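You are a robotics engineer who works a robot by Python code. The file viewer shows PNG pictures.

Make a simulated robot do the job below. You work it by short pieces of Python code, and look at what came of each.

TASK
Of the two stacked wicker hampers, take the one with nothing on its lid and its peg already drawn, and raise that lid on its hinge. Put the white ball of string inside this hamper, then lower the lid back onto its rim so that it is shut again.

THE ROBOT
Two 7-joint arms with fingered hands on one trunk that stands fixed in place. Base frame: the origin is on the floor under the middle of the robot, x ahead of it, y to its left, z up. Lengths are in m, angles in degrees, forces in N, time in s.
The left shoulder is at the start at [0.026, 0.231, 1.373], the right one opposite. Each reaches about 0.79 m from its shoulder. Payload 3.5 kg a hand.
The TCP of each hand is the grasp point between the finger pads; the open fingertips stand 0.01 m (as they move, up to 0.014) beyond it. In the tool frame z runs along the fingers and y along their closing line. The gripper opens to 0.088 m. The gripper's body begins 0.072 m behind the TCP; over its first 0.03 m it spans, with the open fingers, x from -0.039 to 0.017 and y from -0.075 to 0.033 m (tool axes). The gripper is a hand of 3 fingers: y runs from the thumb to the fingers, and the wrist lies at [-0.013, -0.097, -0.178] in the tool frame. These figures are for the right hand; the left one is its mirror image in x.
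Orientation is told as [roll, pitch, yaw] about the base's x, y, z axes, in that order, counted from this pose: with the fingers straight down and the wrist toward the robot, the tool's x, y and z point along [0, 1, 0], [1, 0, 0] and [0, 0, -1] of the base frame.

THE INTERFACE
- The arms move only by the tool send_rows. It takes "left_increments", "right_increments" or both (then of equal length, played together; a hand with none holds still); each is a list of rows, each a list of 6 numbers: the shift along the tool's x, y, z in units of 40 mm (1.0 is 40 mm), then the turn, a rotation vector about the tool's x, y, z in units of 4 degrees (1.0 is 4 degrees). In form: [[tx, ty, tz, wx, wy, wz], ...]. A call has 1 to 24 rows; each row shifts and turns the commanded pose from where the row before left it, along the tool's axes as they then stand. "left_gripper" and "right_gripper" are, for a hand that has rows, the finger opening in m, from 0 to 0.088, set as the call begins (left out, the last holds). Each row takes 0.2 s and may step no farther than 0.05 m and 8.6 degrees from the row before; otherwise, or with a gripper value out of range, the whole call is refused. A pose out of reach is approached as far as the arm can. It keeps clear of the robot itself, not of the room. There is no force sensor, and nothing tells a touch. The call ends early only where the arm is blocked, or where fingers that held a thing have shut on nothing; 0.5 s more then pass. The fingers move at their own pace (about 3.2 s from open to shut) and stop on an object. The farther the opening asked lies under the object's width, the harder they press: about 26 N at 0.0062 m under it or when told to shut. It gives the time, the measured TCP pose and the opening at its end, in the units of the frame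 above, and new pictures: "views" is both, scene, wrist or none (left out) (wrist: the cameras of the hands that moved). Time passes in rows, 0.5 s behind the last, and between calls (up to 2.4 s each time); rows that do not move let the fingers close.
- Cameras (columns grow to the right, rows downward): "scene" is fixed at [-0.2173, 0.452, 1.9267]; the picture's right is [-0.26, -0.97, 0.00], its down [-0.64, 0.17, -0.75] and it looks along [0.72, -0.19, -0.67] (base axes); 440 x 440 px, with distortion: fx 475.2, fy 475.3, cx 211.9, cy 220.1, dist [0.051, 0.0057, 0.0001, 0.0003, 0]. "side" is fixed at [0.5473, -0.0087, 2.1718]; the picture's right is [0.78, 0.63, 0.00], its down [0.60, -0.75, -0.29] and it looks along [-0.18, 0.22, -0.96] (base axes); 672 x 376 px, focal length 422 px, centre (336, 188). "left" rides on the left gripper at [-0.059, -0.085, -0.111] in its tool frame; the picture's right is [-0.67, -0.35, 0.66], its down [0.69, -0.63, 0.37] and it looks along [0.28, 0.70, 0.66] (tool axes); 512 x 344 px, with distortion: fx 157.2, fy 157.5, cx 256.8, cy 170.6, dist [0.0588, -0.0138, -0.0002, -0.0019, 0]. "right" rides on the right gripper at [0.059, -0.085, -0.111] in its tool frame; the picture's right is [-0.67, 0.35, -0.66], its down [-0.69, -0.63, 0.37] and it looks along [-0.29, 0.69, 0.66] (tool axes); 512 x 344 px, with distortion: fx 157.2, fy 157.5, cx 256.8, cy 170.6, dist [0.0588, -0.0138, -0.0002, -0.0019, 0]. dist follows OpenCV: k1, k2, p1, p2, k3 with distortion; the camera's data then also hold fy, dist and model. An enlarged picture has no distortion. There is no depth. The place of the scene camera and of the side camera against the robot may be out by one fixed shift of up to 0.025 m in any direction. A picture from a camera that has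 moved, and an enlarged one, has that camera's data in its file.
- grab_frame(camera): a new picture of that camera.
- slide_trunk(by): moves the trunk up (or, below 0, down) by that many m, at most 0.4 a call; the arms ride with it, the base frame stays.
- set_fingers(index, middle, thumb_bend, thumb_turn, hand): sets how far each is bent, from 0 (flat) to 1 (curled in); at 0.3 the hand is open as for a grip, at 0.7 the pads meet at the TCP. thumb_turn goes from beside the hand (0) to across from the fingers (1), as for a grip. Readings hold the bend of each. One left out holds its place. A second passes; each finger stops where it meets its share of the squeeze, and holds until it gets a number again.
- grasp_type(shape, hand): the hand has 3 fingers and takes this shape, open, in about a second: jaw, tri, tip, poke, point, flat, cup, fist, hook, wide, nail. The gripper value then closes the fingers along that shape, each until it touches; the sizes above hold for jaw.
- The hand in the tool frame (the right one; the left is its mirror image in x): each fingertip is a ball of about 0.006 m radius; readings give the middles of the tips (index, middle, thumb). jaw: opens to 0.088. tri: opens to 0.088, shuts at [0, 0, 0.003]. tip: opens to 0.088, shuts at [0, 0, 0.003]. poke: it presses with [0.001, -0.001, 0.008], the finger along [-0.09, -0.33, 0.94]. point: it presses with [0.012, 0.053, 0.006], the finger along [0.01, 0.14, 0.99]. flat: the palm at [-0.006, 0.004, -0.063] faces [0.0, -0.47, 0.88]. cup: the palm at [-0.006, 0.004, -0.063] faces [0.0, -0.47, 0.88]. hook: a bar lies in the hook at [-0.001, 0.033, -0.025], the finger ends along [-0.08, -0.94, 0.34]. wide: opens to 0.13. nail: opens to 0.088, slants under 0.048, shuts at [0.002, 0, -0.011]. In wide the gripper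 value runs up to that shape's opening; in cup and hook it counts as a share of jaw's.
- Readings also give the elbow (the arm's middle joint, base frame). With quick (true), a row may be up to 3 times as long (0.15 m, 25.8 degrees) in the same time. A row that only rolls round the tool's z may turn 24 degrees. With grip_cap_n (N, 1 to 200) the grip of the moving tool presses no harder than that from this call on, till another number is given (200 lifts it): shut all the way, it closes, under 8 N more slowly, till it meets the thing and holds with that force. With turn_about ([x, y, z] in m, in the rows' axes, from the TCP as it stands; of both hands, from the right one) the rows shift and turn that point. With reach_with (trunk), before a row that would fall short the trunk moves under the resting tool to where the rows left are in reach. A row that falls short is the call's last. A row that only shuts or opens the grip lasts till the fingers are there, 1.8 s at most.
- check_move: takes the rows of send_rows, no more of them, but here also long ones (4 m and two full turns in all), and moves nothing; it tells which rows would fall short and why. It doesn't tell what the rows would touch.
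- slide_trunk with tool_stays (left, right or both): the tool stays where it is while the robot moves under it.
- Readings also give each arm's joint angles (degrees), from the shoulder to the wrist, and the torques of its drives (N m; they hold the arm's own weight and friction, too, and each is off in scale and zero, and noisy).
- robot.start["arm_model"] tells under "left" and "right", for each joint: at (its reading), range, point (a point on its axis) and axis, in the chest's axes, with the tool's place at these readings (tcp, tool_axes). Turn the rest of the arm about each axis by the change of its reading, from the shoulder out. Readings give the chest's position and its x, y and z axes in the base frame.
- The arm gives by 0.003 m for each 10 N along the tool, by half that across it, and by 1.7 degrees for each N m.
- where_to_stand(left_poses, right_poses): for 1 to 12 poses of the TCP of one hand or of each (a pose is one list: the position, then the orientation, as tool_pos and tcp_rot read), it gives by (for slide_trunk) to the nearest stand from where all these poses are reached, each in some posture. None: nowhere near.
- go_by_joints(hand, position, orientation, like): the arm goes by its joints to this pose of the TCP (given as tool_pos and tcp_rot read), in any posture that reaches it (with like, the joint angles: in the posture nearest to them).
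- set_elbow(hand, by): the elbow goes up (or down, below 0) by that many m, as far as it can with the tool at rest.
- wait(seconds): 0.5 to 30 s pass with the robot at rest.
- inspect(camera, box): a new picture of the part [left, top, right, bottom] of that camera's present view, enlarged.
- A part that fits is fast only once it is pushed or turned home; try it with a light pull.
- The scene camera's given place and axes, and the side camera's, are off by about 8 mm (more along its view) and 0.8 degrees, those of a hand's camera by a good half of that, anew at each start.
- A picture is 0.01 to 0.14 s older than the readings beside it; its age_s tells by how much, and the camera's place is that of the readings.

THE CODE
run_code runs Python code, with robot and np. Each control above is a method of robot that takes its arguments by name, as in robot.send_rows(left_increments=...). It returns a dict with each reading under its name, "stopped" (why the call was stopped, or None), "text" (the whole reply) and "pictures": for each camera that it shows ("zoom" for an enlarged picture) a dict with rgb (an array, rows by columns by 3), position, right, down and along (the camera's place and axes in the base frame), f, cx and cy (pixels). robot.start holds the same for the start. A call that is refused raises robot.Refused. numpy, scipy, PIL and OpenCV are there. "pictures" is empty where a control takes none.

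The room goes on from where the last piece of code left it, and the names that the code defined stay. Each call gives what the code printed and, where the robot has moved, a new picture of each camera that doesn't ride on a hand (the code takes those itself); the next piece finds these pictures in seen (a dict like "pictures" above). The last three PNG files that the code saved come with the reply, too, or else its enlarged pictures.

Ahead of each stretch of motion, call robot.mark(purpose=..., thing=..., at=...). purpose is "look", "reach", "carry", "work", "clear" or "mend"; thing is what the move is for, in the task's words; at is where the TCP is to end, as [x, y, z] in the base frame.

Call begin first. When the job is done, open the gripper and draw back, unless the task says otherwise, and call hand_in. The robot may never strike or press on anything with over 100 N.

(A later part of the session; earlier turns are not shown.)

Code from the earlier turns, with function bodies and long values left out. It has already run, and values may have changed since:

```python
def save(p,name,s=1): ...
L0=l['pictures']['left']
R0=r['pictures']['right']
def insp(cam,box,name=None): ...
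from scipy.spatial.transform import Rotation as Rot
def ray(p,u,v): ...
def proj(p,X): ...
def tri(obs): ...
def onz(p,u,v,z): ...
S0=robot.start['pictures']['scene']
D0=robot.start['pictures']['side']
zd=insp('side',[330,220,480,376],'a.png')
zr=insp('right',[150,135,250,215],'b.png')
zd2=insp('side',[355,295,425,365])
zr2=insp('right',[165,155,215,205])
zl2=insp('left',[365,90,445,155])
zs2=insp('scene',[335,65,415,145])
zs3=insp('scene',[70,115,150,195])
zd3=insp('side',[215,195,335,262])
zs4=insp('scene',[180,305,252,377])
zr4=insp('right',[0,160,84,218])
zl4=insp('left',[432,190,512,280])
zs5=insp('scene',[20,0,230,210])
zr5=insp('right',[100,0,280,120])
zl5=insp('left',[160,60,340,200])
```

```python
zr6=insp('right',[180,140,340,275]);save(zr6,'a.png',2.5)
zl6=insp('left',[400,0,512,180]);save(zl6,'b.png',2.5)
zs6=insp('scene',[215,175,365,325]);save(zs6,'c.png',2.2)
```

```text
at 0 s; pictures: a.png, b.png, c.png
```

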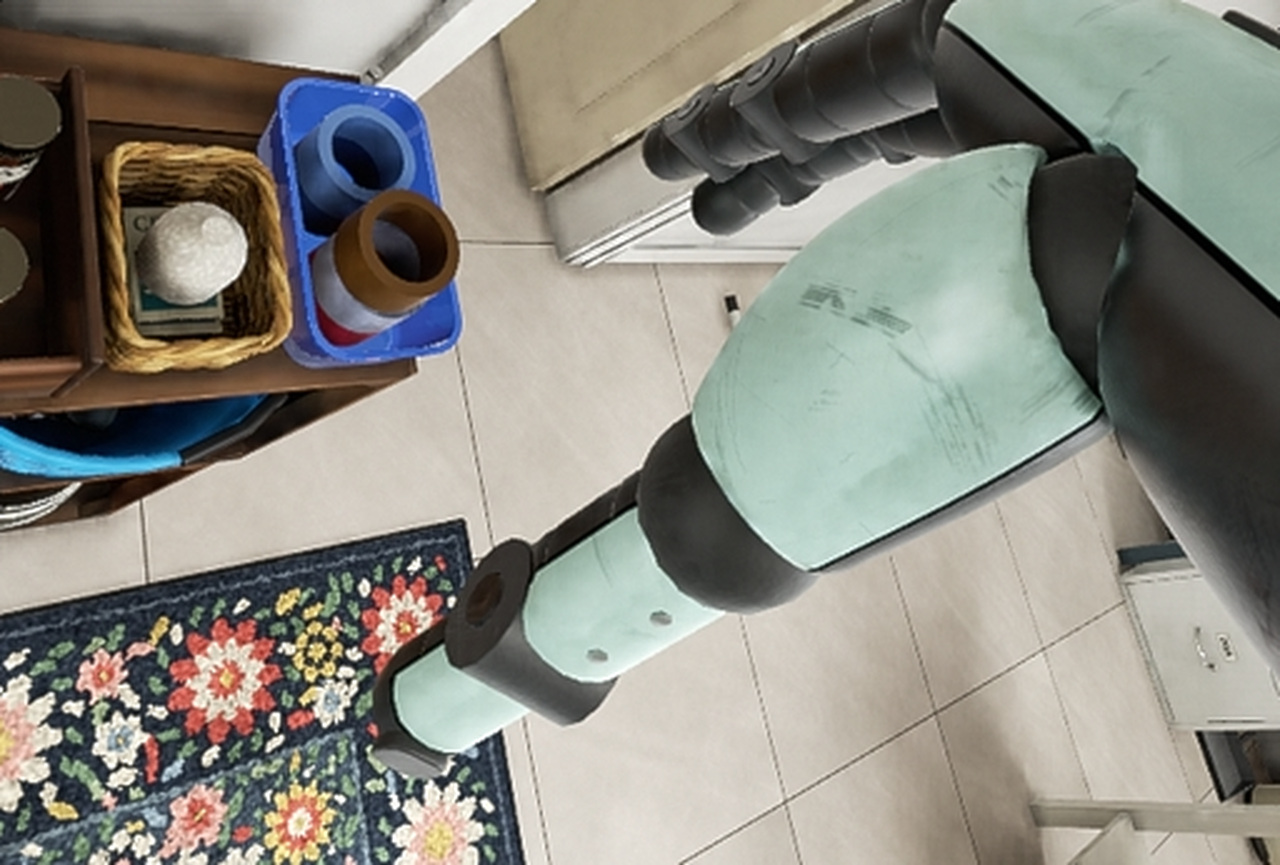

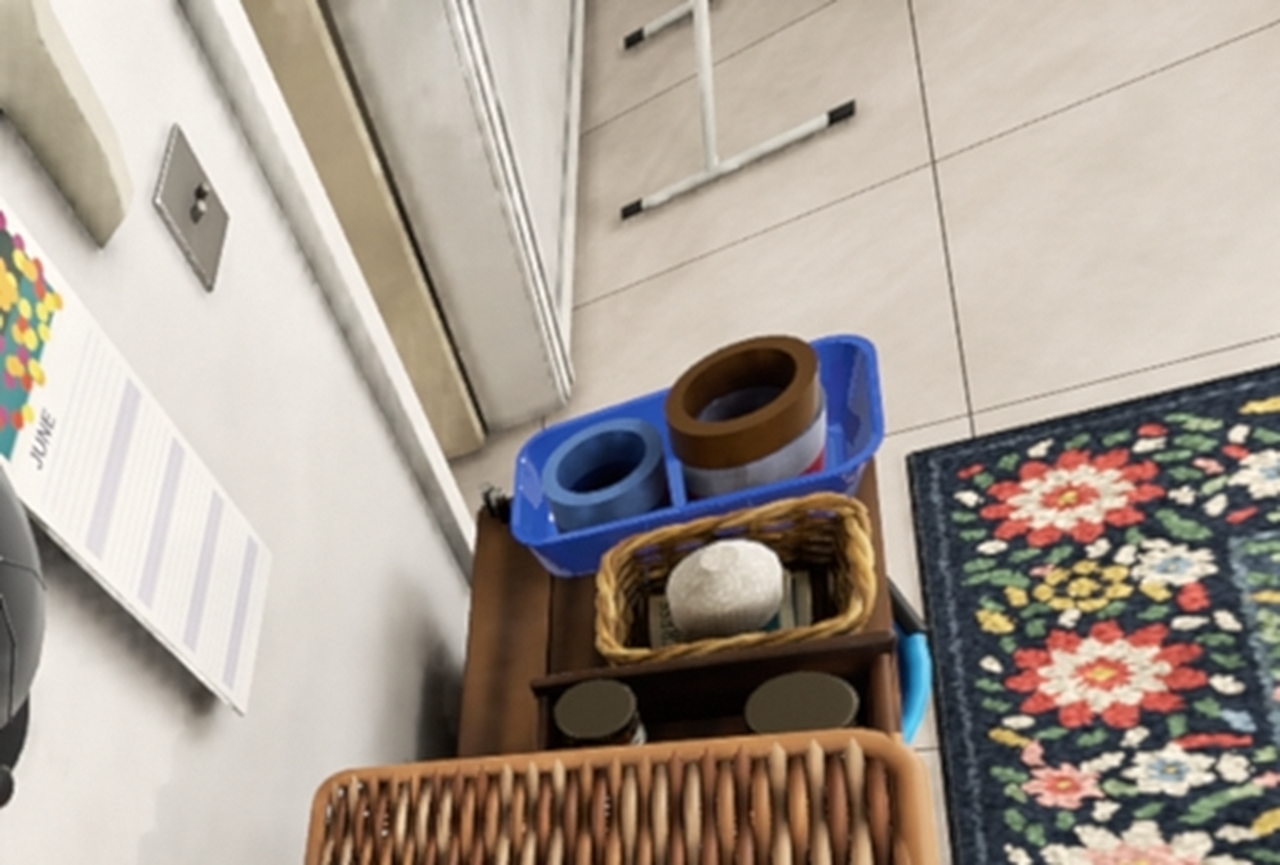

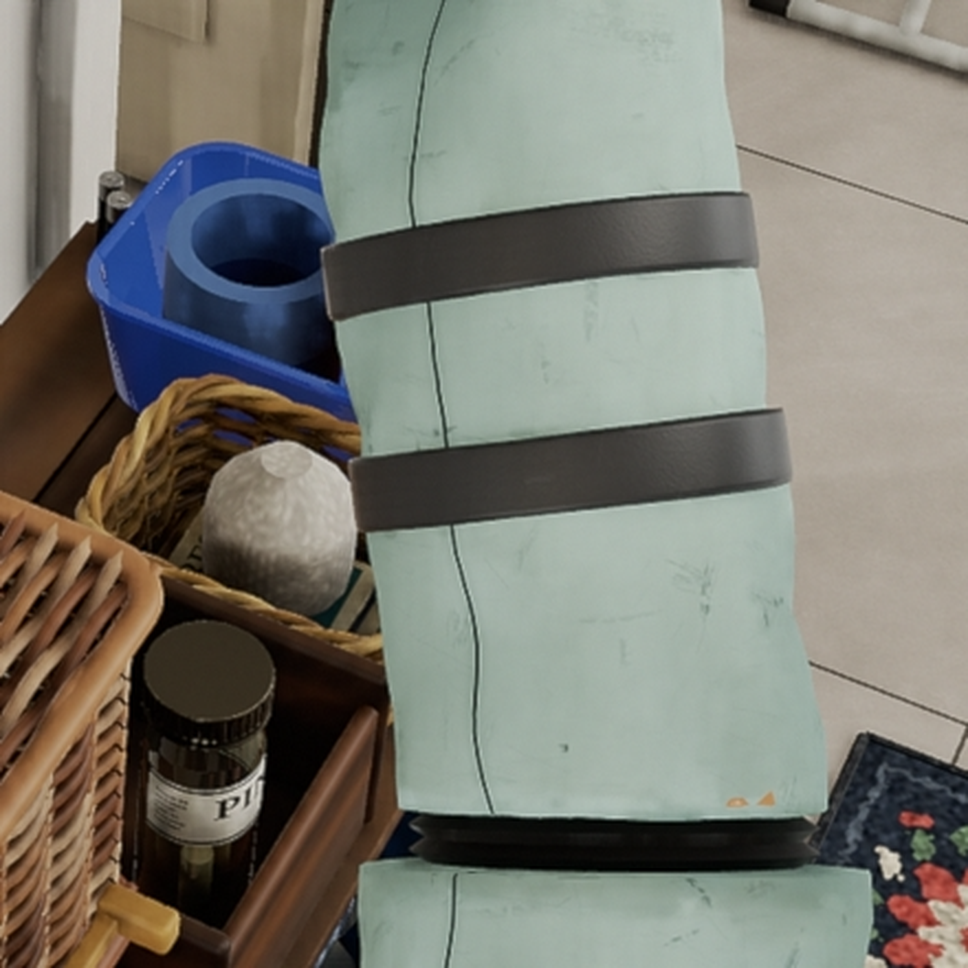

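```python
from scipy.optimize import least_squares
R00=np.array([[0,1,0],[1,0,0],[0,0,-1.]]).T
def rpy2R(r): return Rot.from_euler('xyz',r,degrees=True).as_matrix()@R00
def R2rpy(R): return Rot.from_matrix(R@R00.T).as_euler('xyz',degrees=True)
def tips(st,h): return np.array(st[h+'_tool_pos'])+np.array(st[h+'_fingertips'])@rpy2R(st[h+'_tcp_rot']).T
st0=robot.start
TL=tips(st0,'left');TR=tips(st0,'right')
def O(c,p,u,v,s): return (c,p,u/s-0.0,v/s-0.0)
feats={
'balltop':[O('d',zd2,474,304,1.6),O('r',zr2,569,285,2),O('l',zl2,488,272,2),O('s',zs6,287,460,2.2)],
'jarA':[O('d',zd,333,143,1),O('r',zr,96,96,1),O('l',zl2,213,610,2)],
'jarB':[O('r',zr,69,197,1),O('l',zl2,669,600,2),O('s',zs6,209,671,2.2)],
'bluetape':[O('r',zr2,888,118,2),O('l',zl6,603,461,2.5),O('s',zs6,254,240,2.2)],
'rugc':[O('r',zr6,465,518,2.5),O('l',zl6,906,453,2.5),O('s',zs6,865,731,2.2)],
'flower1':[O('r',zr6,226,678,2.5),O('l',zl6,1101,674,2.5)],
'calBL':[O('s',zs5,516,918,2.2),O('r',zr5,243,419,2),O('l',zl5,958,547,2.5)],
'calBR':[O('s',zs5,667,775,2.2),O('r',zr5,503,516,2),O('l',zl5,991,340,2.5)],
'switch':[O('s',zs5,857,269,2.2),O('r',zr5,965,445,2),O('l',zl6,176,123,2.5)],
'foot1':[O('s',zs2,305,714,2),O('l',zl6,631,210,2.5)],
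'foot2':[O('s',zs2,818,852,2),O('l',zl6,842,113,2.5)],
'screw1':[O('d',zd3,666,466,1.6),O('l',zl4,1076,574,2.5)],
'screw2':[O('d',zd3,698,399,1.6),O('l',zl4,1021,633,2.5)],
'screw3':[O('d',zd3,692,323,1.6),O('l',zl4,1037,723,2.5)],
'peghead':[O('s',zs4,755,168,2.2),O('r',zr4,845,381,2),O('l',zl4,728,86,2.5)],
'Rindex':[O('s',zs2,166,455,2),O('r',zr6,672,151,2.5)],
'Rmid':[O('s',zs2,250,446,2),O('r',zr6,722,206,2.5)],
'Lindex':[O('l',zl5,629,637,2.5)],
'Lmid':[O('l',zl5,580,693,2.5),O('s',zs3,268,244,2)],
}
known={'Rindex':TR[0],'Rmid':TR[1],'Lindex':TL[0],'Lmid':TL[1]}
knownz={'rugc':0.006,'flower1':0.006}
cams='sdlr'
def corr(p,c6):
    M=np.array([p['right'],p['down'],p['along']]).T
    q=dict(p);q['position']=p['position']+M@c6[:3]
    M2=M@Rot.from_rotvec(c6[3:]).as_matrix()
    q['right'],q['down'],q['along']=M2.T
    return q
def BA(feats):
    names=list(feats)
    X0=[known[n] if n in known else tri([o[1:] for o in feats[n]])[0] for n in names]
    def res(x,verbose=False):
        C={c:x[6*i:6*i+6] for i,c in enumerate(cams)};P=x[24:].reshape(-1,3);out=[]
        for n,X in zip(names,P):
            e=[]
            for c,p,u,v in feats[n]:
                o,d=ray(corr(p,C[c]),u,v);w=X-o;L=np.linalg.norm(w)
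                r=np.cross(w,d);out+=list(r/(0.0004+0.0008*L));e.append(round(np.linalg.norm(r)*1000,1))
            if n in known: out+=list((X-known[n])/0.0012)
            if n in knownz: out.append((X[2]-knownz[n])/0.004)
            if verbose: print(n,X.round(4),e)
        for c in cams:
            out+=list(C[c][:3]/(0.015 if c in 'sd' else 0.004))+list(C[c][3:]/np.radians(0.8 if c in 'sd' else 0.45))
        return np.array(out)
    s=least_squares(res,np.r_[np.zeros(24),np.ravel(X0)],x_scale=0.01)
    res(s.x,True)
    C={c:s.x[6*i:6*i+6] for i,c in enumerate(cams)}
    for c in cams: print(c,(C[c][:3]*1000).round(1),np.degrees(C[c][3:]).round(2))
    return C,dict(zip(names,s.x[24:].reshape(-1,3)))
CC,PP=BA(feats)
def T(*obs): return tri([(corr(p,CC[c]),u,v) for c,p,u,v in obs])
def Z(o,z): return onz(corr(o[1],CC[o[0]]),o[2],o[3],z)
```

```text
balltop [0.6724 0.028  0.9194] [np.float64(1.7), np.float64(1.8), np.float64(7.5), np.float64(15.0)]
jarA [0.6379 0.1772 0.937 ] [np.float64(1.3), np.float64(2.0), np.float64(1.4)]
jarB [0.5294 0.1218 0.9631] [np.float64(0.5), np.float64(3.7), np.float64(6.8)]
bluetape [ 0.8268 -0.0211  0.9121] [np.float64(2.7), np.float64(10.9), np.float64(23.5)]
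rugc [ 1.0707 -0.7021 -0.0058] [np.float64(10.1), np.float64(41.3), np.float64(75.5)]
flower1 [ 0.657  -0.4768  0.0089] [np.float64(11.0), np.float64(12.2)]
calBL [0.7033 0.3721 1.1606] [np.float64(2.9), np.float64(0.4), np.float64(1.4)]
calBR [0.8007 0.2651 1.1647] [np.float64(8.4), np.float64(0.5), np.float64(4.0)]
switch [0.973  0.0936 1.3711] [np.float64(17.8), np.float64(2.3), np.float64(9.3)]
foot1 [ 3.7005 -2.6347 -1.3965] [np.float64(106.5), np.float64(90.4)]
foot2 [ 2.1975 -1.904  -0.3519] [np.float64(92.8), np.float64(74.3)]
screw1 [0.2276 0.0918 0.2726] [np.float64(0.4), np.float64(0.2)]
screw2 [0.2198 0.1275 0.2737] [np.float64(0.8), np.float64(0.5)]
screw3 [0.1933 0.1556 0.2713] [np.float64(1.1), np.float64(0.7)]
peghead [0.3526 0.2211 1.0678] [np.float64(6.0), np.float64(2.4), np.float64(2.6)]
Rindex [0.3946 0.0226 1.529 ] [np.float64(2.6), np.float64(0.2)]
Rmid [0.3952 0.0083 1.5281] [np.float64(2.0), np.float64(0.1)]
Lindex [0.4109 0.4328 1.523 ] [np.float64(0.8)]
Lmid [0.4109 0.4418 1.5293] [np.float64(6.5), np.float64(24.6)]
s [  0.1 -46.4  10.5] [-3.43  1.65  2.53]
d [-42.5  -6.1  29.3] [-0.85  2.03  0.79]
l [ 5.7 12.3 21.3] [ 2.98 -0.14  0.26]
r [-2.7 -7.   3.1] [-1.02  0.52  0.31]
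at 0 s; pictures: none, as the robot has not moved
```

```python
feats['foot1']=[O('s',zs2,305,714,2),O('l',zl6,633,38,2.5)]
feats['foot2']=[O('s',S0,966,477,2.5),O('l',zl6,842,113,2.5)]
CC,PP=BA(feats)
```

```text
balltop [0.6625 0.0398 0.9274] [np.float64(0.3), np.float64(0.2), np.float64(0.4), np.float64(0.7)]
jarA [0.6261 0.1884 0.9353] [np.float64(0.4), np.float64(0.5), np.float64(0.6)]
jarB [0.5166 0.1285 0.9727] [np.float64(0.4), np.float64(0.7), np.float64(0.8)]
bluetape [ 0.8231 -0.0054  0.9133] [np.float64(0.7), np.float64(1.0), np.float64(3.1)]
rugc [ 1.0817 -0.6733  0.0062] [np.float64(0.7), np.float64(0.9), np.float64(2.2)]
flower1 [ 0.6487 -0.4562  0.0057] [np.float64(0.4), np.float64(0.5)]
calBL [0.6915 0.3858 1.1589] [np.float64(0.6), np.float64(0.5), np.float64(0.5)]
calBR [0.7959 0.281  1.1606] [np.float64(0.6), np.float64(0.4), np.float64(0.5)]
switch [1.0066 0.1079 1.3578] [np.float64(0.4), np.float64(0.2), np.float64(0.1)]
foot1 [ 2.4081 -1.4674  0.0283] [np.float64(0.9), np.float64(0.7)]
foot2 [ 1.711  -1.2523  0.04  ] [np.float64(0.3), np.float64(0.2)]
screw1 [0.193  0.0923 0.2727] [np.float64(0.4), np.float64(0.2)]
screw2 [0.1839 0.128  0.2742] [np.float64(0.3), np.float64(0.2)]
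screw3 [0.1562 0.1556 0.2742] [np.float64(0.0), np.float64(0.0)]
peghead [0.3385 0.2204 1.0735] [np.float64(0.3), np.float64(0.2), np.float64(0.3)]
Rindex [0.3922 0.0204 1.5277] [np.float64(0.2), np.float64(0.1)]
Rmid [0.3928 0.0059 1.5271] [np.float64(0.2), np.float64(0.1)]
Lindex [0.4136 0.433  1.5266] [np.float64(0.1)]
Lmid [0.4141 0.4474 1.5255] [np.float64(0.1), np.float64(0.2)]
s [ 15.5  11.4 -24. ] [-0.81  0.55  0.06]
d [-15.9  -4.7  11.4] [0.01 0.37 0.1 ]
l [2.5 0.8 6.8] [-0.07 -0.16 -0.27]
r [-0.6  0.1 -4.2] [-0.03 -0.29 -0.36]
at 0 s; pictures: none, as the robot has not moved
```

```python
np.set_printoptions(suppress=True,precision=4,linewidth=160)
M={}
M['farback']=T(O('s',S0,354,561,2.5),O('l',L0,636,323,2),O('r',R0,241,167,2),O('d',D0,457,206,1))
M['farfront']=T(O('s',S0,601,660,2.5),O('l',L0,886,306,2),O('r',R0,242,333,2))
M['nearback']=T(O('s',S0,61,858,2.5),O('l',L0,603,583,2),O('d',D0,430,72,1))
M['strapTopFar']=T(O('s',zs4,368,234,2.2),O('l',zl4,714,458,2.5))
M['strapTopNear']=T(O('s',zs4,238,422,2.2),O('l',zl4,741,686,2.5))
M['footFar']=T(O('s',zs4,477,627,2.2),O('l',zl4,780,518,2.5),O('r',zr4,42,420,2))
M['footNear']=T(O('s',zs4,353,828,2.2),O('l',zl4,804,717,2.5))
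M['stapleFar']=T(O('s',zs4,498,527,2.2),O('l',zl4,763,462,2.5),O('r',zr4,115,380,2))
M['stapleNear']=T(O('s',zs4,305,828,2.2),O('l',zl4,804,766,2.5))
M['capbutton']=(onz(corr(zl5,CC['l']),627/2.5,340/2.5,1.45),0)
M['browntape']=T(O('r',zr6,408,241,2.5),O('l',zl6,742,380,2.5))
M['basket_BL']=T(O('r',zr2,365,118,2),O('l',zl2,240,480,2),O('d',zd2,650,105,1.6))
M['basket_BR']=T(O('r',zr2,665,150,2),O('l',zl2,245,275,2),O('d',zd2,700,465,1.6))
M['basket_FR']=T(O('r',zr2,700,505,2),O('l',zl2,790,155,2))
M['basket_FL']=T(O('r',zr2,385,520,2),O('l',zl2,805,400,2))
M['box_FR']=T(O('r',zr2,315,560,2),O('l',zl2,872,442,2))
M['box_BR']=T(O('r',zr,135,70,1),O('l',zl2,72,548,2))
M['shelf_FR']=T(O('r',zr2,995,555,2),O('r',zr,363,259,1),O('l',zl2,830,30,2))
M['peg2']=T(O('s',zs4,560,895,2.2),O('r',zr4,487,560,2))
for k,v in M.items(): print(k,v)
zs7=insp('scene',[10,200,250,440]);save(zs7,'a.png',2.5)
zd7=insp('side',[320,55,480,250]);save(zd7,'b.png',2.5)
```

```text
farback (array([0.6071, 0.3779, 1.1508]), [0.002, 0.0024, 0.0011, 0.0023])
farfront (array([0.4175, 0.1897, 1.1551]), [0.0015, 0.0025, 0.0038])
nearback (array([0.3392, 0.6449, 1.1518]), [0.0032, 0.0002, 0.0031])
strapTopFar (array([0.2855, 0.2999, 1.1577]), [0.0001, 0.0001])
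strapTopNear (array([0.2584, 0.3269, 1.1595]), [0.0006, 0.0006])
footFar (array([0.2733, 0.2856, 1.0659]), [0.0006, 0.0006, 0.0006])
footNear (array([0.2454, 0.3135, 1.0666]), [0.0002, 0.0002])
stapleFar (array([0.2819, 0.2807, 1.0789]), [0.0004, 0.0006, 0.0002])
stapleNear (array([0.2402, 0.3222, 1.079 ]), [0.0002, 0.0002])
capbutton (array([0.6253, 0.4146, 1.45  ]), 0)
browntape (array([ 0.7484, -0.0725,  0.965 ]), [0.0008, 0.0008])
basket_BL (array([0.6765, 0.1297, 0.8972]), [0.0017, 0.0032, 0.0022])
basket_BR (array([0.7604, 0.0494, 0.8771]), [0.0034, 0.0037, 0.0033])
basket_FR (array([ 0.6414, -0.0478,  0.9009]), [0.0036, 0.0036])
basket_FL (array([0.565 , 0.0294, 0.9084]), [0.0004, 0.0004])
box_FR (array([0.5386, 0.037 , 0.9155]), [0.0, 0.0])
box_BR (array([0.6954, 0.1901, 0.9101]), [0.0014, 0.0014])
shelf_FR (array([ 0.7539, -0.1756,  0.8012]), [0.0167, 0.0186, 0.0354])
peg2 (array([0.2952, 0.2634, 0.94  ]), [0.0003, 0.0003])
at 0 s; pictures: a.png, b.png
```

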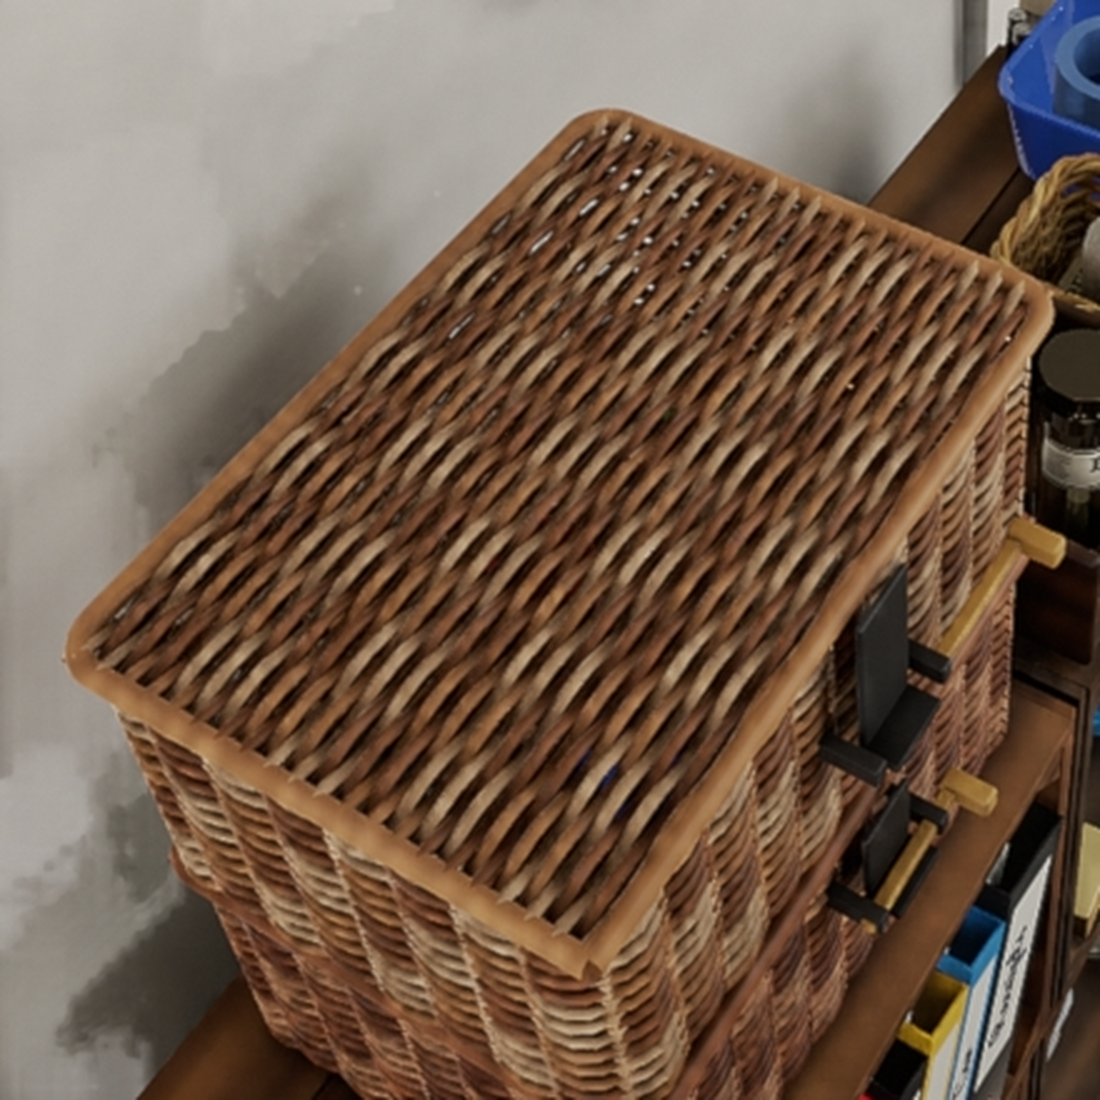

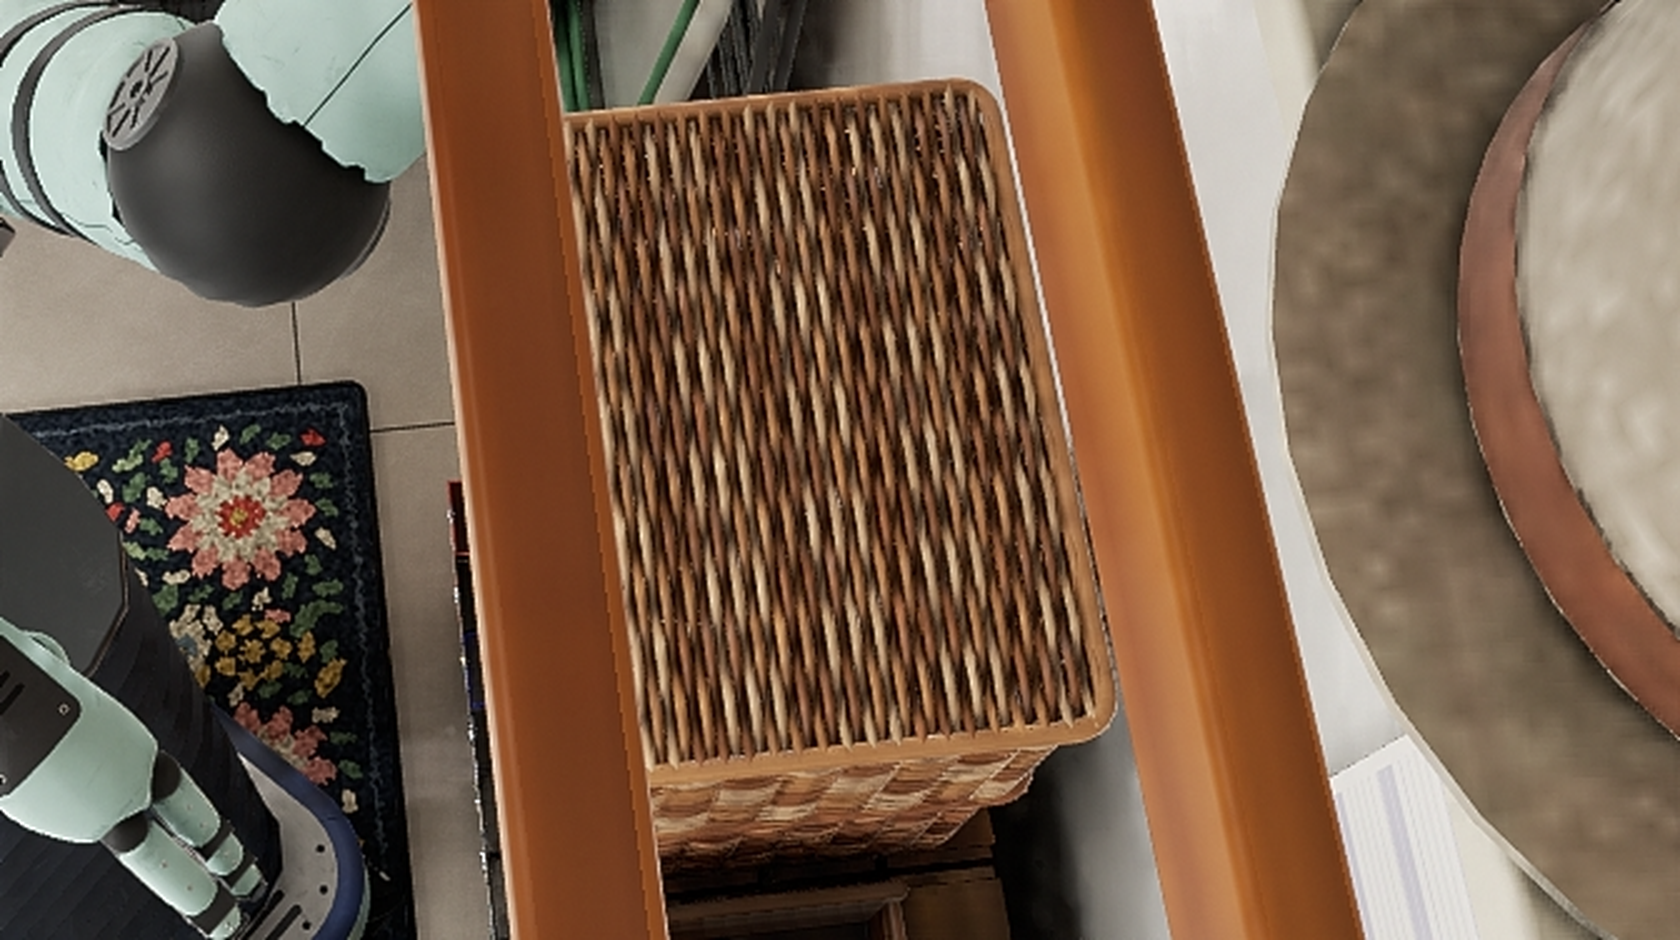

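```python
s2=np.sqrt(.5)
W=np.array([[s2,s2,0],[-s2,s2,0],[0,0,1.]])  # base->(a,b,z)
def ab(X): return (W@np.array(X)).round(4)
def xy(A): return W.T@np.array(A,float)
for k,v in M.items(): print(k,ab(v[0]))
for k in ['balltop','jarA','jarB','bluetape','calBL','calBR','switch','peghead']: print(k,ab(PP[k]))
print('staple back',ab(Z(O('s',zs4,132,737,2.2),1.079)),ab(Z(O('r',zr4,146,211,2),1.079)))
# ball silhouette: distance of silhouette rays from vertical axis
def sil(o,c=PP['balltop']):
    oo,d=ray(corr(o[1],CC[o[0]]),o[2],o[3]); t=((c-oo)[:2]@d[:2])/(d[:2]@d[:2]); X=oo+t*d
    return round(np.linalg.norm((X-c)[:2]),4),round(X[2],4)
for o in [O('s',zs6,201,530,2.2),O('s',zs6,205,500,2.2),O('s',zs6,357,535,2.2),O('s',zs6,351,490,2.2),O('s',zs6,203,565,2.2),O('s',zs6,345,585,2.2),O('l',zl2,372,350,2),O('l',zl2,627,310,2),O('l',zl2,626,350,2)]: print(sil(o))
AM=st0['arm_model']
def FK(h,q,chest=None,CR=None):
    m=AM[h];R=np.eye(3);t=np.zeros(3);pts=[];axs=[]
    for i in range(7):
        p=np.array(m['point'][i]);a=np.array(m['axis'][i]);a=a/np.linalg.norm(a)
        pts.append(R@p+t);axs.append(R@a)
        Ri=Rot.from_rotvec(a*np.radians(q[i]-m['at'][i])).as_matrix()
        t=t+R@(p-Ri@p);R=R@Ri
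    P=R@np.array(m['tcp'])+t;RT=R@np.array(m['tool_axes']).T
    if chest is None: chest=np.array(st0['chest position'])
    if CR is None: CR=np.array(st0['chest axes']).T
    return CR@P+chest,CR@RT,np.array(pts)@CR.T+chest,np.array(axs)@CR.T
print(FK('left',st0['left_joint angles'])[:3])
def rows_between(P0,R0,P1,R1):
    return list(R0.T@(P1-P0)/0.04)+list(np.degrees(Rot.from_matrix(R0.T@R1).as_rotvec())/4)
def pose(st,h): return np.array(st[h+'_tool_pos']),rpy2R(st[h+'_tcp_rot'])
P0,Rr0=pose(st0,'right')
r=robot.check_move(right_increments=[rows_between(P0,Rr0,np.array([0.56,-0.05,1.38]),rpy2R([0,-15,45]))]);print(r)
```

```text
farback [ 0.6965 -0.1621  1.1508]
farfront [ 0.4294 -0.1611  1.1551]
nearback [0.6959 0.2162 1.1518]
strapTopFar [0.4139 0.0102 1.1577]
strapTopNear [0.4139 0.0484 1.1595]
footFar [0.3952 0.0087 1.0659]
footNear [0.3952 0.0482 1.0666]
stapleFar [ 0.3978 -0.0008  1.0789]
stapleNear [0.3977 0.058  1.079 ]
capbutton [ 0.7353 -0.149   1.45  ]
browntape [ 0.4779 -0.5805  0.965 ]
basket_BL [ 0.5701 -0.3866  0.8972]
basket_BR [ 0.5726 -0.5028  0.8771]
basket_FR [ 0.4197 -0.4873  0.9009]
basket_FL [ 0.4203 -0.3787  0.9084]
box_FR [ 0.407  -0.3547  0.9155]
box_BR [ 0.6261 -0.3573  0.9101]
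shelf_FR [ 0.4089 -0.6573  0.8012]
peg2 [ 0.395  -0.0225  0.94  ]
balltop [ 0.4966 -0.4403  0.9274]
jarA [ 0.5759 -0.3095  0.9353]
jarB [ 0.4562 -0.2744  0.9727]
bluetape [ 0.5782 -0.5858  0.9133]
calBL [ 0.7618 -0.2162  1.1589]
calBR [ 0.7616 -0.3641  1.1606]
switch [ 0.7881 -0.6354  1.3578]
peghead [ 0.3952 -0.0836  1.0735]
staple back [0.4277 0.0576 1.079 ] [ 0.428  -0.0006  1.079 ]
(np.float64(0.0361), np.float64(0.8754))
(np.float64(0.0353), np.float64(0.8959))
(np.float64(0.0364), np.float64(0.8838))
(np.float64(0.0311), np.float64(0.9128))
(np.float64(0.0338), np.float64(0.8513))
(np.float64(0.0339), np.float64(0.8485))
(np.float64(0.0358), np.float64(0.8986))
(np.float64(0.036), np.float64(0.889))
(np.float64(0.0355), np.float64(0.863))
(array([0.3613, 0.4379, 1.5271]), array([[ 0.0005,  1.0001,  0.0017],
       [ 1.    , -0.0005,  0.0001],
       [ 0.0001,  0.0017, -1.0001]]), array([[0.0107, 0.1724, 1.3416],
       [0.0255, 0.2299, 1.3734],
       [0.0925, 0.2111, 1.4312],
       [0.2472, 0.1942, 1.5762],
       [0.2672, 0.2713, 1.6296],
       [0.2641, 0.4506, 1.7047],
       [0.2973, 0.4506, 1.6609]]))
{'stopped': None, 'text': 'right hand would fall short: row 1 (row 1: joint 7 at its end (1 is at the shoulder); short by 0.027 m and 5.0 degrees; another posture of the arm reaches the last pose; with reach_with the robot looks for a place from which the rows are in reach)\nright fingertips at the last pose, as now bent (base frame): [[0.589, -0.014, 1.39], [0.6, -0.023, 1.39], [0.525, -0.085, 1.366]]', 'right hand would fall short': 'row 1 (row 1: joint 7 at its end (1 is at the shoulder); short by 0.027 m and 5.0 degrees; another posture of the arm reaches the last pose; with reach_with the robot looks for a place from which the rows are in reach)', 'right fingertips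 at the last pose, as now bent (base frame)': [[0.589, -0.014, 1.39], [0.6, -0.023, 1.39], [0.525, -0.085, 1.366]], 'pictures': {}}
at 0 s; pictures: scene, side
```

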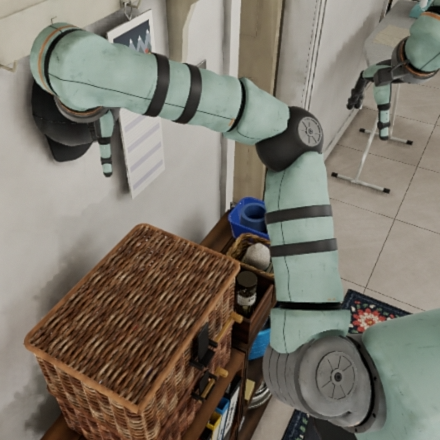

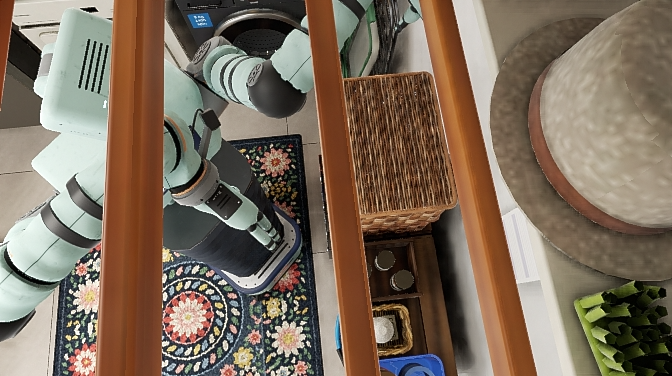

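```python
def plane(o1,o2):
    p=corr(o1[1],CC[o1[0]]);a,d1=ray(p,o1[2],o1[3]);_,d2=ray(p,o2[2],o2[3]);n=np.cross(d1,d2);return a,n/np.linalg.norm(n)
def hit(o,pl):
    a,d=ray(corr(o[1],CC[o[0]]),o[2],o[3]);return a+d*((pl[0]-a)@pl[1])/(d@pl[1])
def ona(o,a): return ab(hit(o,(xy([a,0,0]),xy([1,0,0]))))
def onb(o,b): return ab(hit(o,(xy([0,b,0]),xy([0,1,0]))))
RL=[((250,100),(415,322)),((560,108),(650,312)),((835,122),(878,300))]
SL=[((382,160),(376,420)),((478,20),(462,470)),((567,0),(555,330)),((660,0),(650,180))]
for i,rl in enumerate(RL):
    for j,sl in enumerate(SL):
        pl=plane(O('s',zs4,*sl[0],2.2),O('s',zs4,*sl[1],2.2))
        print(i,j,[ab(hit(O('r',zr4,*q,2),pl)) for q in rl])
print('corner tips',ab(Z(O('s',zs7,591,979,2.5),1.15)),ab(Z(O('s',zs7,62,660,2.5),1.15)),ab(Z(O('s',zs6,162,571,2.2),1.15)))
print('lower strap top',ona(O('s',zs4,372,860,2.2),0.414),ona(O('r',zr4,200,433,2),0.414))
print('lower rim',ona(O('r',zr4,950,362,2),0.43), 'upper rim',ona(O('r',zr4,500,66,2),0.43))
print('cap hook',T(O('s',zs5,160,88,2.2),O('l',zl5,0,110,2.5)))
for a in [0.62,0.66,0.70,0.76]:
    print(a,'button',ona(O('l',zl5,627,340,2.5),a),'brim',ona(O('s',zs5,180,743,2.2),a),ona(O('s',zs5,270,720,2.2),a),'crown',ona(O('s',zs5,240,670,2.2),a),ona(O('s',zs5,455,530,2.2),a),'loop',ona(O('l',zl5,140,130,2.5),a))
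z=insp('scene',[105,375,165,435]);save(z,'a.png',2)
z=insp('side',[290,0,450,90]);zd8=z;save(z,'b.png',2)
z=insp('right',[85,140,145,210]);save(z,'c.png',2)
```

```text
0 0 [array([ 0.4289, -0.02  ,  1.1318]), array([ 0.4299, -0.0185,  1.0056])]
0 1 [array([ 0.4164, -0.0268,  1.1641]), array([ 0.4172, -0.0255,  1.0466])]
0 2 [array([ 0.4049, -0.0331,  1.1941]), array([ 0.4048, -0.0324,  1.0867])]
0 3 [array([ 0.3927, -0.0398,  1.2258]), array([ 0.3928, -0.039 ,  1.1254])]
1 0 [array([ 0.4436, -0.046 ,  1.0942]), array([ 0.4445, -0.044 ,  0.9636])]
1 1 [array([ 0.4296, -0.0514,  1.1305]), array([ 0.4302, -0.0496,  1.0093])]
1 2 [array([ 0.4167, -0.0564,  1.1639]), array([ 0.4163, -0.0551,  1.0537])]
1 3 [array([ 0.4031, -0.0617,  1.1992]), array([ 0.403 , -0.0604,  1.0963])]
2 0 [array([ 0.4609, -0.0762,  1.0462]), array([ 0.4625, -0.0756,  0.9136])]
2 1 [array([ 0.4449, -0.0798,  1.0878]), array([ 0.4462, -0.0793,  0.9653])]
2 2 [array([ 0.4303, -0.0831,  1.1258]), array([ 0.4305, -0.0829,  1.015 ])]
2 3 [array([ 0.4151, -0.0866,  1.1656]), array([ 0.4154, -0.0863,  1.0626])]
corner tips [0.4256 0.2203 1.15  ] [0.694  0.2176 1.15  ] [ 0.4318 -0.1653  1.15  ]
lower strap top [0.414  0.0092 0.9831] [0.414  0.009  0.9847]
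lower rim [ 0.43   -0.0923  0.9658] upper rim [ 0.43   -0.0471  1.1481]
cap hook (array([0.625 , 0.4759, 1.6333]), [0.0002, 0.0002])
0.62 button [ 0.62   -0.0539  1.5302] brim [0.62   0.0916 1.517 ] [0.62   0.0524 1.5022] crown [0.62   0.0604 1.5268] [ 0.62   -0.0528  1.5215] loop [ 0.62   -0.0256  1.6196]
0.66 button [ 0.66   -0.0868  1.5024] brim [0.66   0.0586 1.4822] [0.66   0.0162 1.4662] crown [0.66   0.0248 1.4929] [ 0.66   -0.0978  1.4871] loop [ 0.66   -0.051   1.6158]
0.7 button [ 0.7    -0.1198  1.4746] brim [0.7    0.0256 1.4475] [ 0.7    -0.0201  1.4302] crown [ 0.7    -0.0108  1.4589] [ 0.7    -0.1429  1.4527] loop [ 0.7    -0.0764  1.612 ]
0.76 button [ 0.76   -0.1693  1.4329] brim [ 0.76   -0.0239  1.3954] [ 0.76   -0.0745  1.3762] crown [ 0.76   -0.0642  1.408 ] [ 0.76   -0.2104  1.4012] loop [ 0.76   -0.1145  1.6064]
at 0 s; pictures: a.png, b.png, c.png
```

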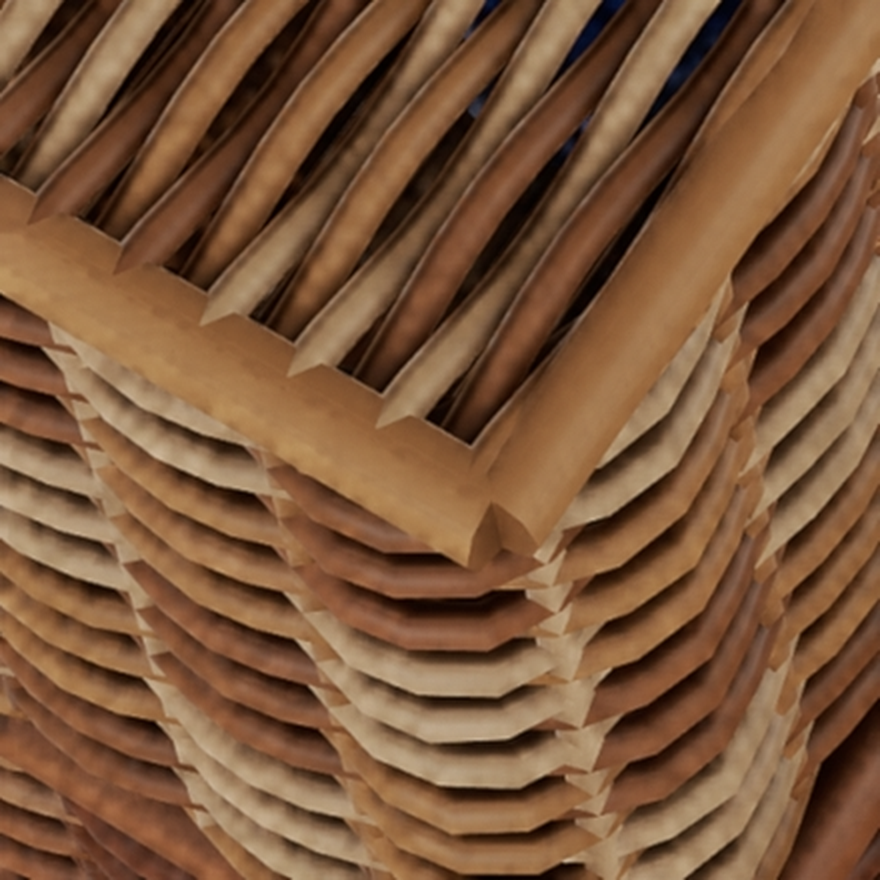

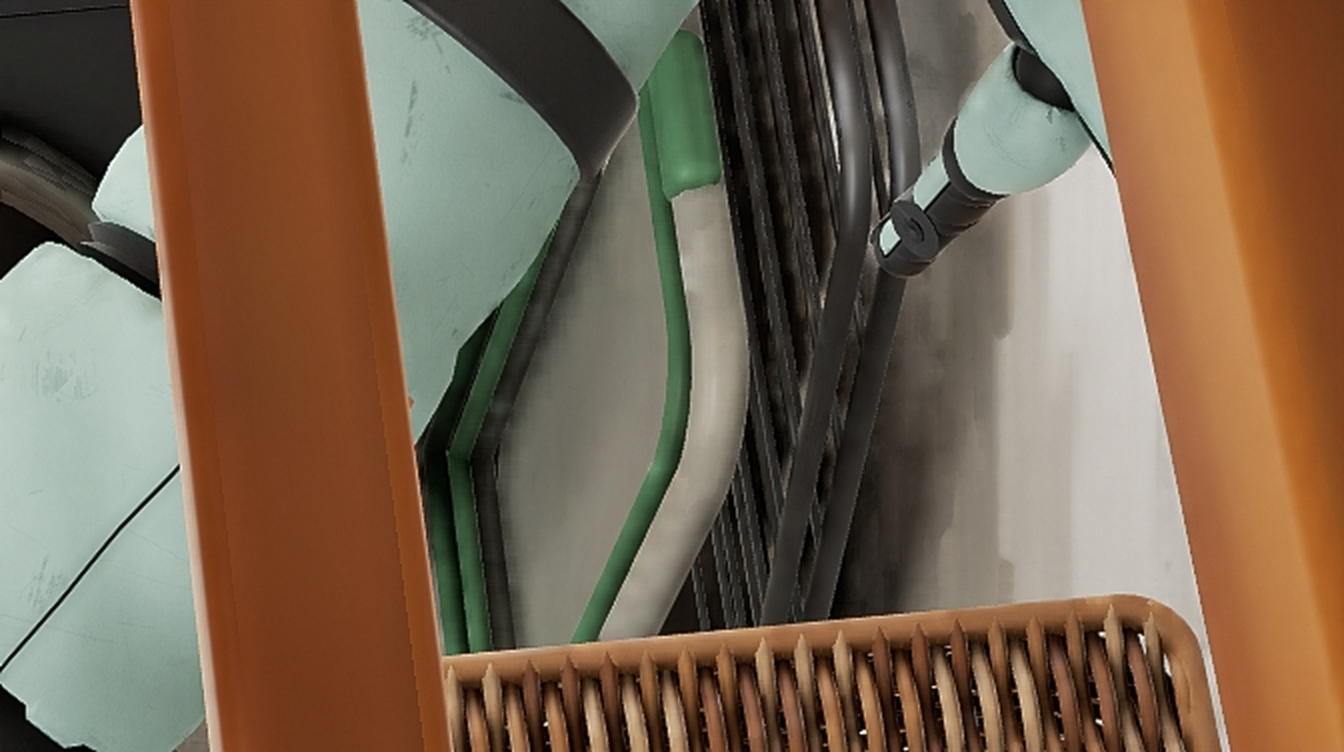

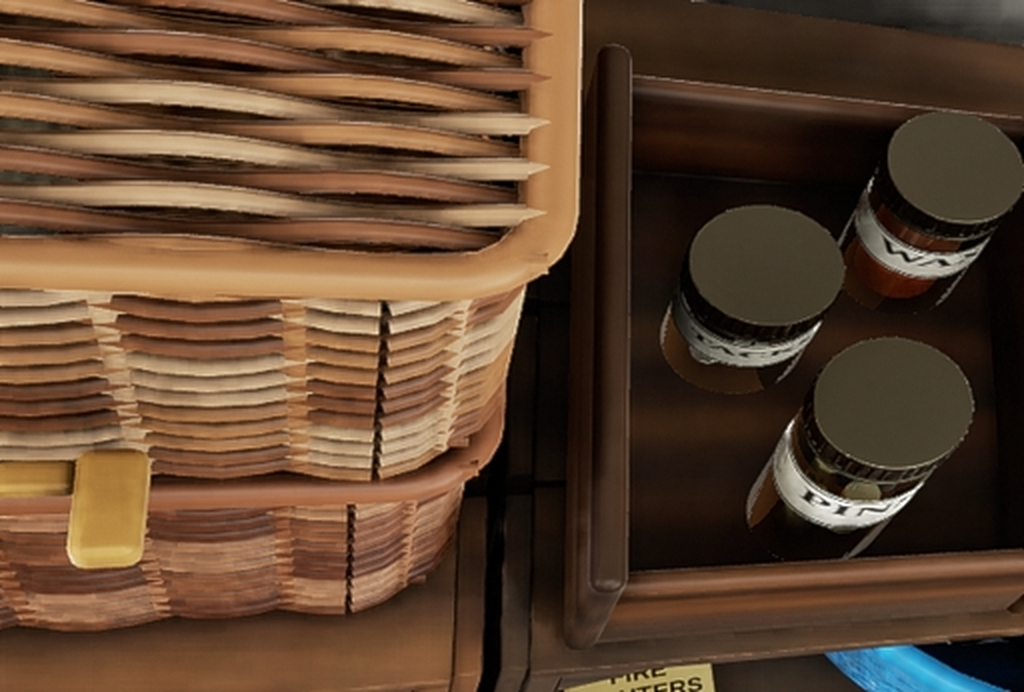

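```python
CH0=np.array(st0['chest position'])
def IK(h,P,R,q0,dz=0,elbow=None,wq=0.0002,we=0.03):
    rng=np.array(AM[h]['range']);ch=CH0+[0,0,dz];q0=np.clip(np.array(q0,float),rng[:,0]+.01,rng[:,1]-.01)
    def f(q):
        p,r,pts,_=FK(h,q,ch)
        o=list((p-P)*10)+list(Rot.from_matrix(r@R.T).as_rotvec()*3)+list((q-q0)*wq)
        if elbow is not None:o+=list((pts[3]-elbow)*we*10)
        return o
    s=least_squares(f,q0,bounds=(rng[:,0],rng[:,1]),x_scale=50,max_nfev=60)
    p,r,pts,_=FK(h,s.x,ch)
    return s.x,np.linalg.norm(p-P),np.degrees(np.linalg.norm(Rot.from_matrix(r@R.T).as_rotvec())),pts
qR0=np.array(st0['right_joint angles']);qL0=np.array(st0['left_joint angles'])
import time;t0=time.time()
ballc=np.array([0.6625,0.0398,0.892])
for dz in [-0.33,-0.40]:
  for rpy in [[0,-10,45],[0,-10,30],[0,-15,25],[0,-10,15],[0,-20,25],[10,-15,45]]:
    for q0 in [qR0,[70,20,-20,40,90,-50,0]]:
        q,e,ea,pts=IK('right',ballc,rpy2R(rpy),q0,dz)
        print(dz,rpy,q.round(0),round(e,3),round(ea,1),ab(pts[3]))
for dz in [-0.25]:
  for A,rpy in [([0.52,-0.08,1.07],[0,-10,45]),([0.52,-0.08,1.07],[0,-10,60]),([0.52,-0.08,1.07],[0,-10,30]),([0.50,-0.08,1.24],[0,-25,45])]:
    for q0 in [qR0,[70,20,-20,40,90,-50,0]]:
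        q,e,ea,pts=IK('right',xy(A),rpy2R(rpy),q0,dz)
        print(dz,A,rpy,q.round(0),round(e,3),round(ea,1),ab(pts[3]))
print(time.time()-t0)
```

```text
-0.33 [0, -10, 45] [ 101.   27.  -98.   59.  -90.   32. -172.] 0.026 6.3 [ 0.0607 -0.4026  1.0892]
-0.33 [0, -10, 45] [ 84.   9. -33.  32.  82. -67.   2.] 0.0 0.0 [ 0.1019 -0.3611  1.0043]
-0.33 [0, -10, 30] [  99.   20.  -92.   44.  -96.   44. -172.] 0.0 0.0 [ 0.0877 -0.3776  1.0717]
-0.33 [0, -10, 30] [ 81.  11. -38.  43.  67. -69.  29.] 0.0 0.0 [ 0.0951 -0.368   0.9903]
-0.33 [0, -15, 25] [  93.   22.  -80.   54. -124.   48. -154.] 0.0 0.0 [ 0.0742 -0.3959  1.0509]
-0.33 [0, -15, 25] [ 76.  11. -36.  53.  56. -69.  40.] 0.0 0.0 [ 0.085 -0.374  0.965]
-0.33 [0, -10, 15] [  97.   17.  -84.   46. -124.   57. -150.] 0.0 0.0 [ 0.0943 -0.3713  1.061 ]
-0.33 [0, -10, 15] [ 82.   8. -39.  46.  55. -76.  52.] 0.0 0.0 [ 0.1022 -0.3573  0.9872]
-0.33 [0, -20, 25] [  92.   25.  -81.   60. -133.   44. -144.] 0.0 0.0 [ 0.063  -0.4074  1.046 ]
-0.33 [0, -20, 25] [ 72.  11. -33.  59.  48. -67.  40.] 0.0 0.0 [ 0.076  -0.3756  0.9414]
-0.33 [10, -15, 45] [  94.   31.  -88.   63.  -90.   29. -172.] 0.033 8.3 [ 0.0422 -0.4236  1.0636]
-0.33 [10, -15, 45] [ 83.   9. -26.  28.  90. -66.  -7.] 0.0 0.0 [ 0.0991 -0.3643  0.9996]
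-0.4 [0, -10, 45] [ 106.   30.  -96.   61.  -90.   38. -172.] 0.032 7.9 [ 0.0508 -0.4005  1.0533]
-0.4 [0, -10, 45] [ 93.   9. -30.  25.  85. -73.   1.] 0.0 0.0 [ 0.1109 -0.3484  0.9844]
-0.4 [0, -10, 30] [ 107.   23.  -95.   47.  -90.   48. -172.] 0.007 1.4 [ 0.0794 -0.3734  1.047 ]
-0.4 [0, -10, 30] [ 90.  11. -37.  39.  73. -75.  29.] 0.0 0.0 [ 0.1026 -0.3621  0.9664]
-0.4 [0, -15, 25] [  99.   23.  -78.   51. -118.   54. -162.] 0.0 0.0 [ 0.0751 -0.3888  1.0162]
-0.4 [0, -15, 25] [ 85.  13. -36.  50.  63. -75.  41.] 0.0 0.0 [ 0.0921 -0.3752  0.9418]
-0.4 [0, -10, 15] [ 103.   18.  -81.   42. -119.   63. -159.] 0.0 0.0 [ 0.096  -0.3605  1.0256]
-0.4 [0, -10, 15] [ 90.  10. -38.  41.  63. -81.  51.] 0.0 0.0 [ 0.1087 -0.3532  0.9649]
-0.4 [0, -20, 25] [  98.   27.  -78.   58. -125.   49. -152.] 0.0 0.0 [ 0.0625 -0.4024  1.0131]
-0.4 [0, -20, 25] [ 80.  14. -33.  57.  57. -73.  42.] 0.0 0.0 [ 0.0836 -0.382   0.9186]
-0.4 [10, -15, 45] [  99.   33.  -86.   64.  -90.   35. -172.] 0.036 9.3 [ 0.0357 -0.4223  1.0259]
-0.4 [10, -15, 45] [ 92.  10. -23.  21.  92. -72.  -5.] 0.0 0.0 [ 0.1072 -0.3546  0.9803]
-0.25 [0.52, -0.08, 1.07] [0, -10, 45] [ 118.   -5.  -74.   50. -117.   64. -154.] 0.0 0.0 [ 0.1424 -0.2299  1.2047]
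-0.25 [0.52, -0.08, 1.07] [0, -10, 45] [103. -14. -42.  49.  71. -85.  59.] 0.0 0.0 [ 0.1556 -0.2233  1.1344]
-0.25 [0.52, -0.08, 1.07] [0, -10, 60] [ 120.   -1.  -83.   50.  -90.   51. -172.] 0.002 0.5 [ 0.1359 -0.2414  1.2184]
-0.25 [0.52, -0.08, 1.07] [0, -10, 60] [101. -12. -41.  48.  80. -78.  37.] 0.0 0.0 [ 0.1539 -0.2356  1.1327]
-0.25 [0.52, -0.08, 1.07] [0, -10, 30] [ 123.   -9.  -78.   46. -121.   72. -141.] 0.0 0.0 [ 0.1432 -0.1976  1.2131]
-0.25 [0.52, -0.08, 1.07] [0, -10, 30] [106. -18. -42.  45.  66. -93.  76.] 0.0 0.0 [ 0.1572 -0.1964  1.1419]
-0.25 [0.5, -0.08, 1.24] [0, -25, 45] [ 129.    7.  -68.   56. -118.   65. -150.] 0.0 0.0 [ 0.1049 -0.2427  1.2819]
-0.25 [0.5, -0.08, 1.24] [0, -25, 45] [115.  -4. -36.  56.  73. -86.  63.] 0.0 0.0 [ 0.1386 -0.2384  1.212 ]
0.9993090629577637
at 0 s; pictures: none, as the robot has not moved
```

```python
t0=time.time()
for z in [1.35,1.1,0.9,0.7]:
    out=[]
    for x in [0.66,0.70,0.74,0.78,0.82,0.86,0.90,0.96]:
        r=robot.where_to_stand(right_poses=[[x,-0.23,z,0,-55,0]]);out.append((x,r['by']))
    print(z,out,round(time.time()-t0))
```

```text
1.35 [(0.66, 0.0), (0.7, 0.0), (0.74, -0.1), (0.78, -0.1), (0.82, None), (0.86, None), (0.9, None), (0.96, None)] 1
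1.1 [(0.66, -0.1), (0.7, -0.2), (0.74, -0.2), (0.78, -0.3), (0.82, -0.4), (0.86, -0.4), (0.9, None), (0.96, None)] 2
0.9 [(0.66, -0.2), (0.7, -0.3), (0.74, -0.3), (0.78, -0.3), (0.82, -0.4), (0.86, -0.4), (0.9, -0.4), (0.96, None)] 3
0.7 [(0.66, -0.3), (0.7, -0.4), (0.74, -0.4), (0.78, -0.4), (0.82, -0.4), (0.86, -0.4), (0.9, -0.4), (0.96, None)] 4
at 0 s; pictures: scene, side
```

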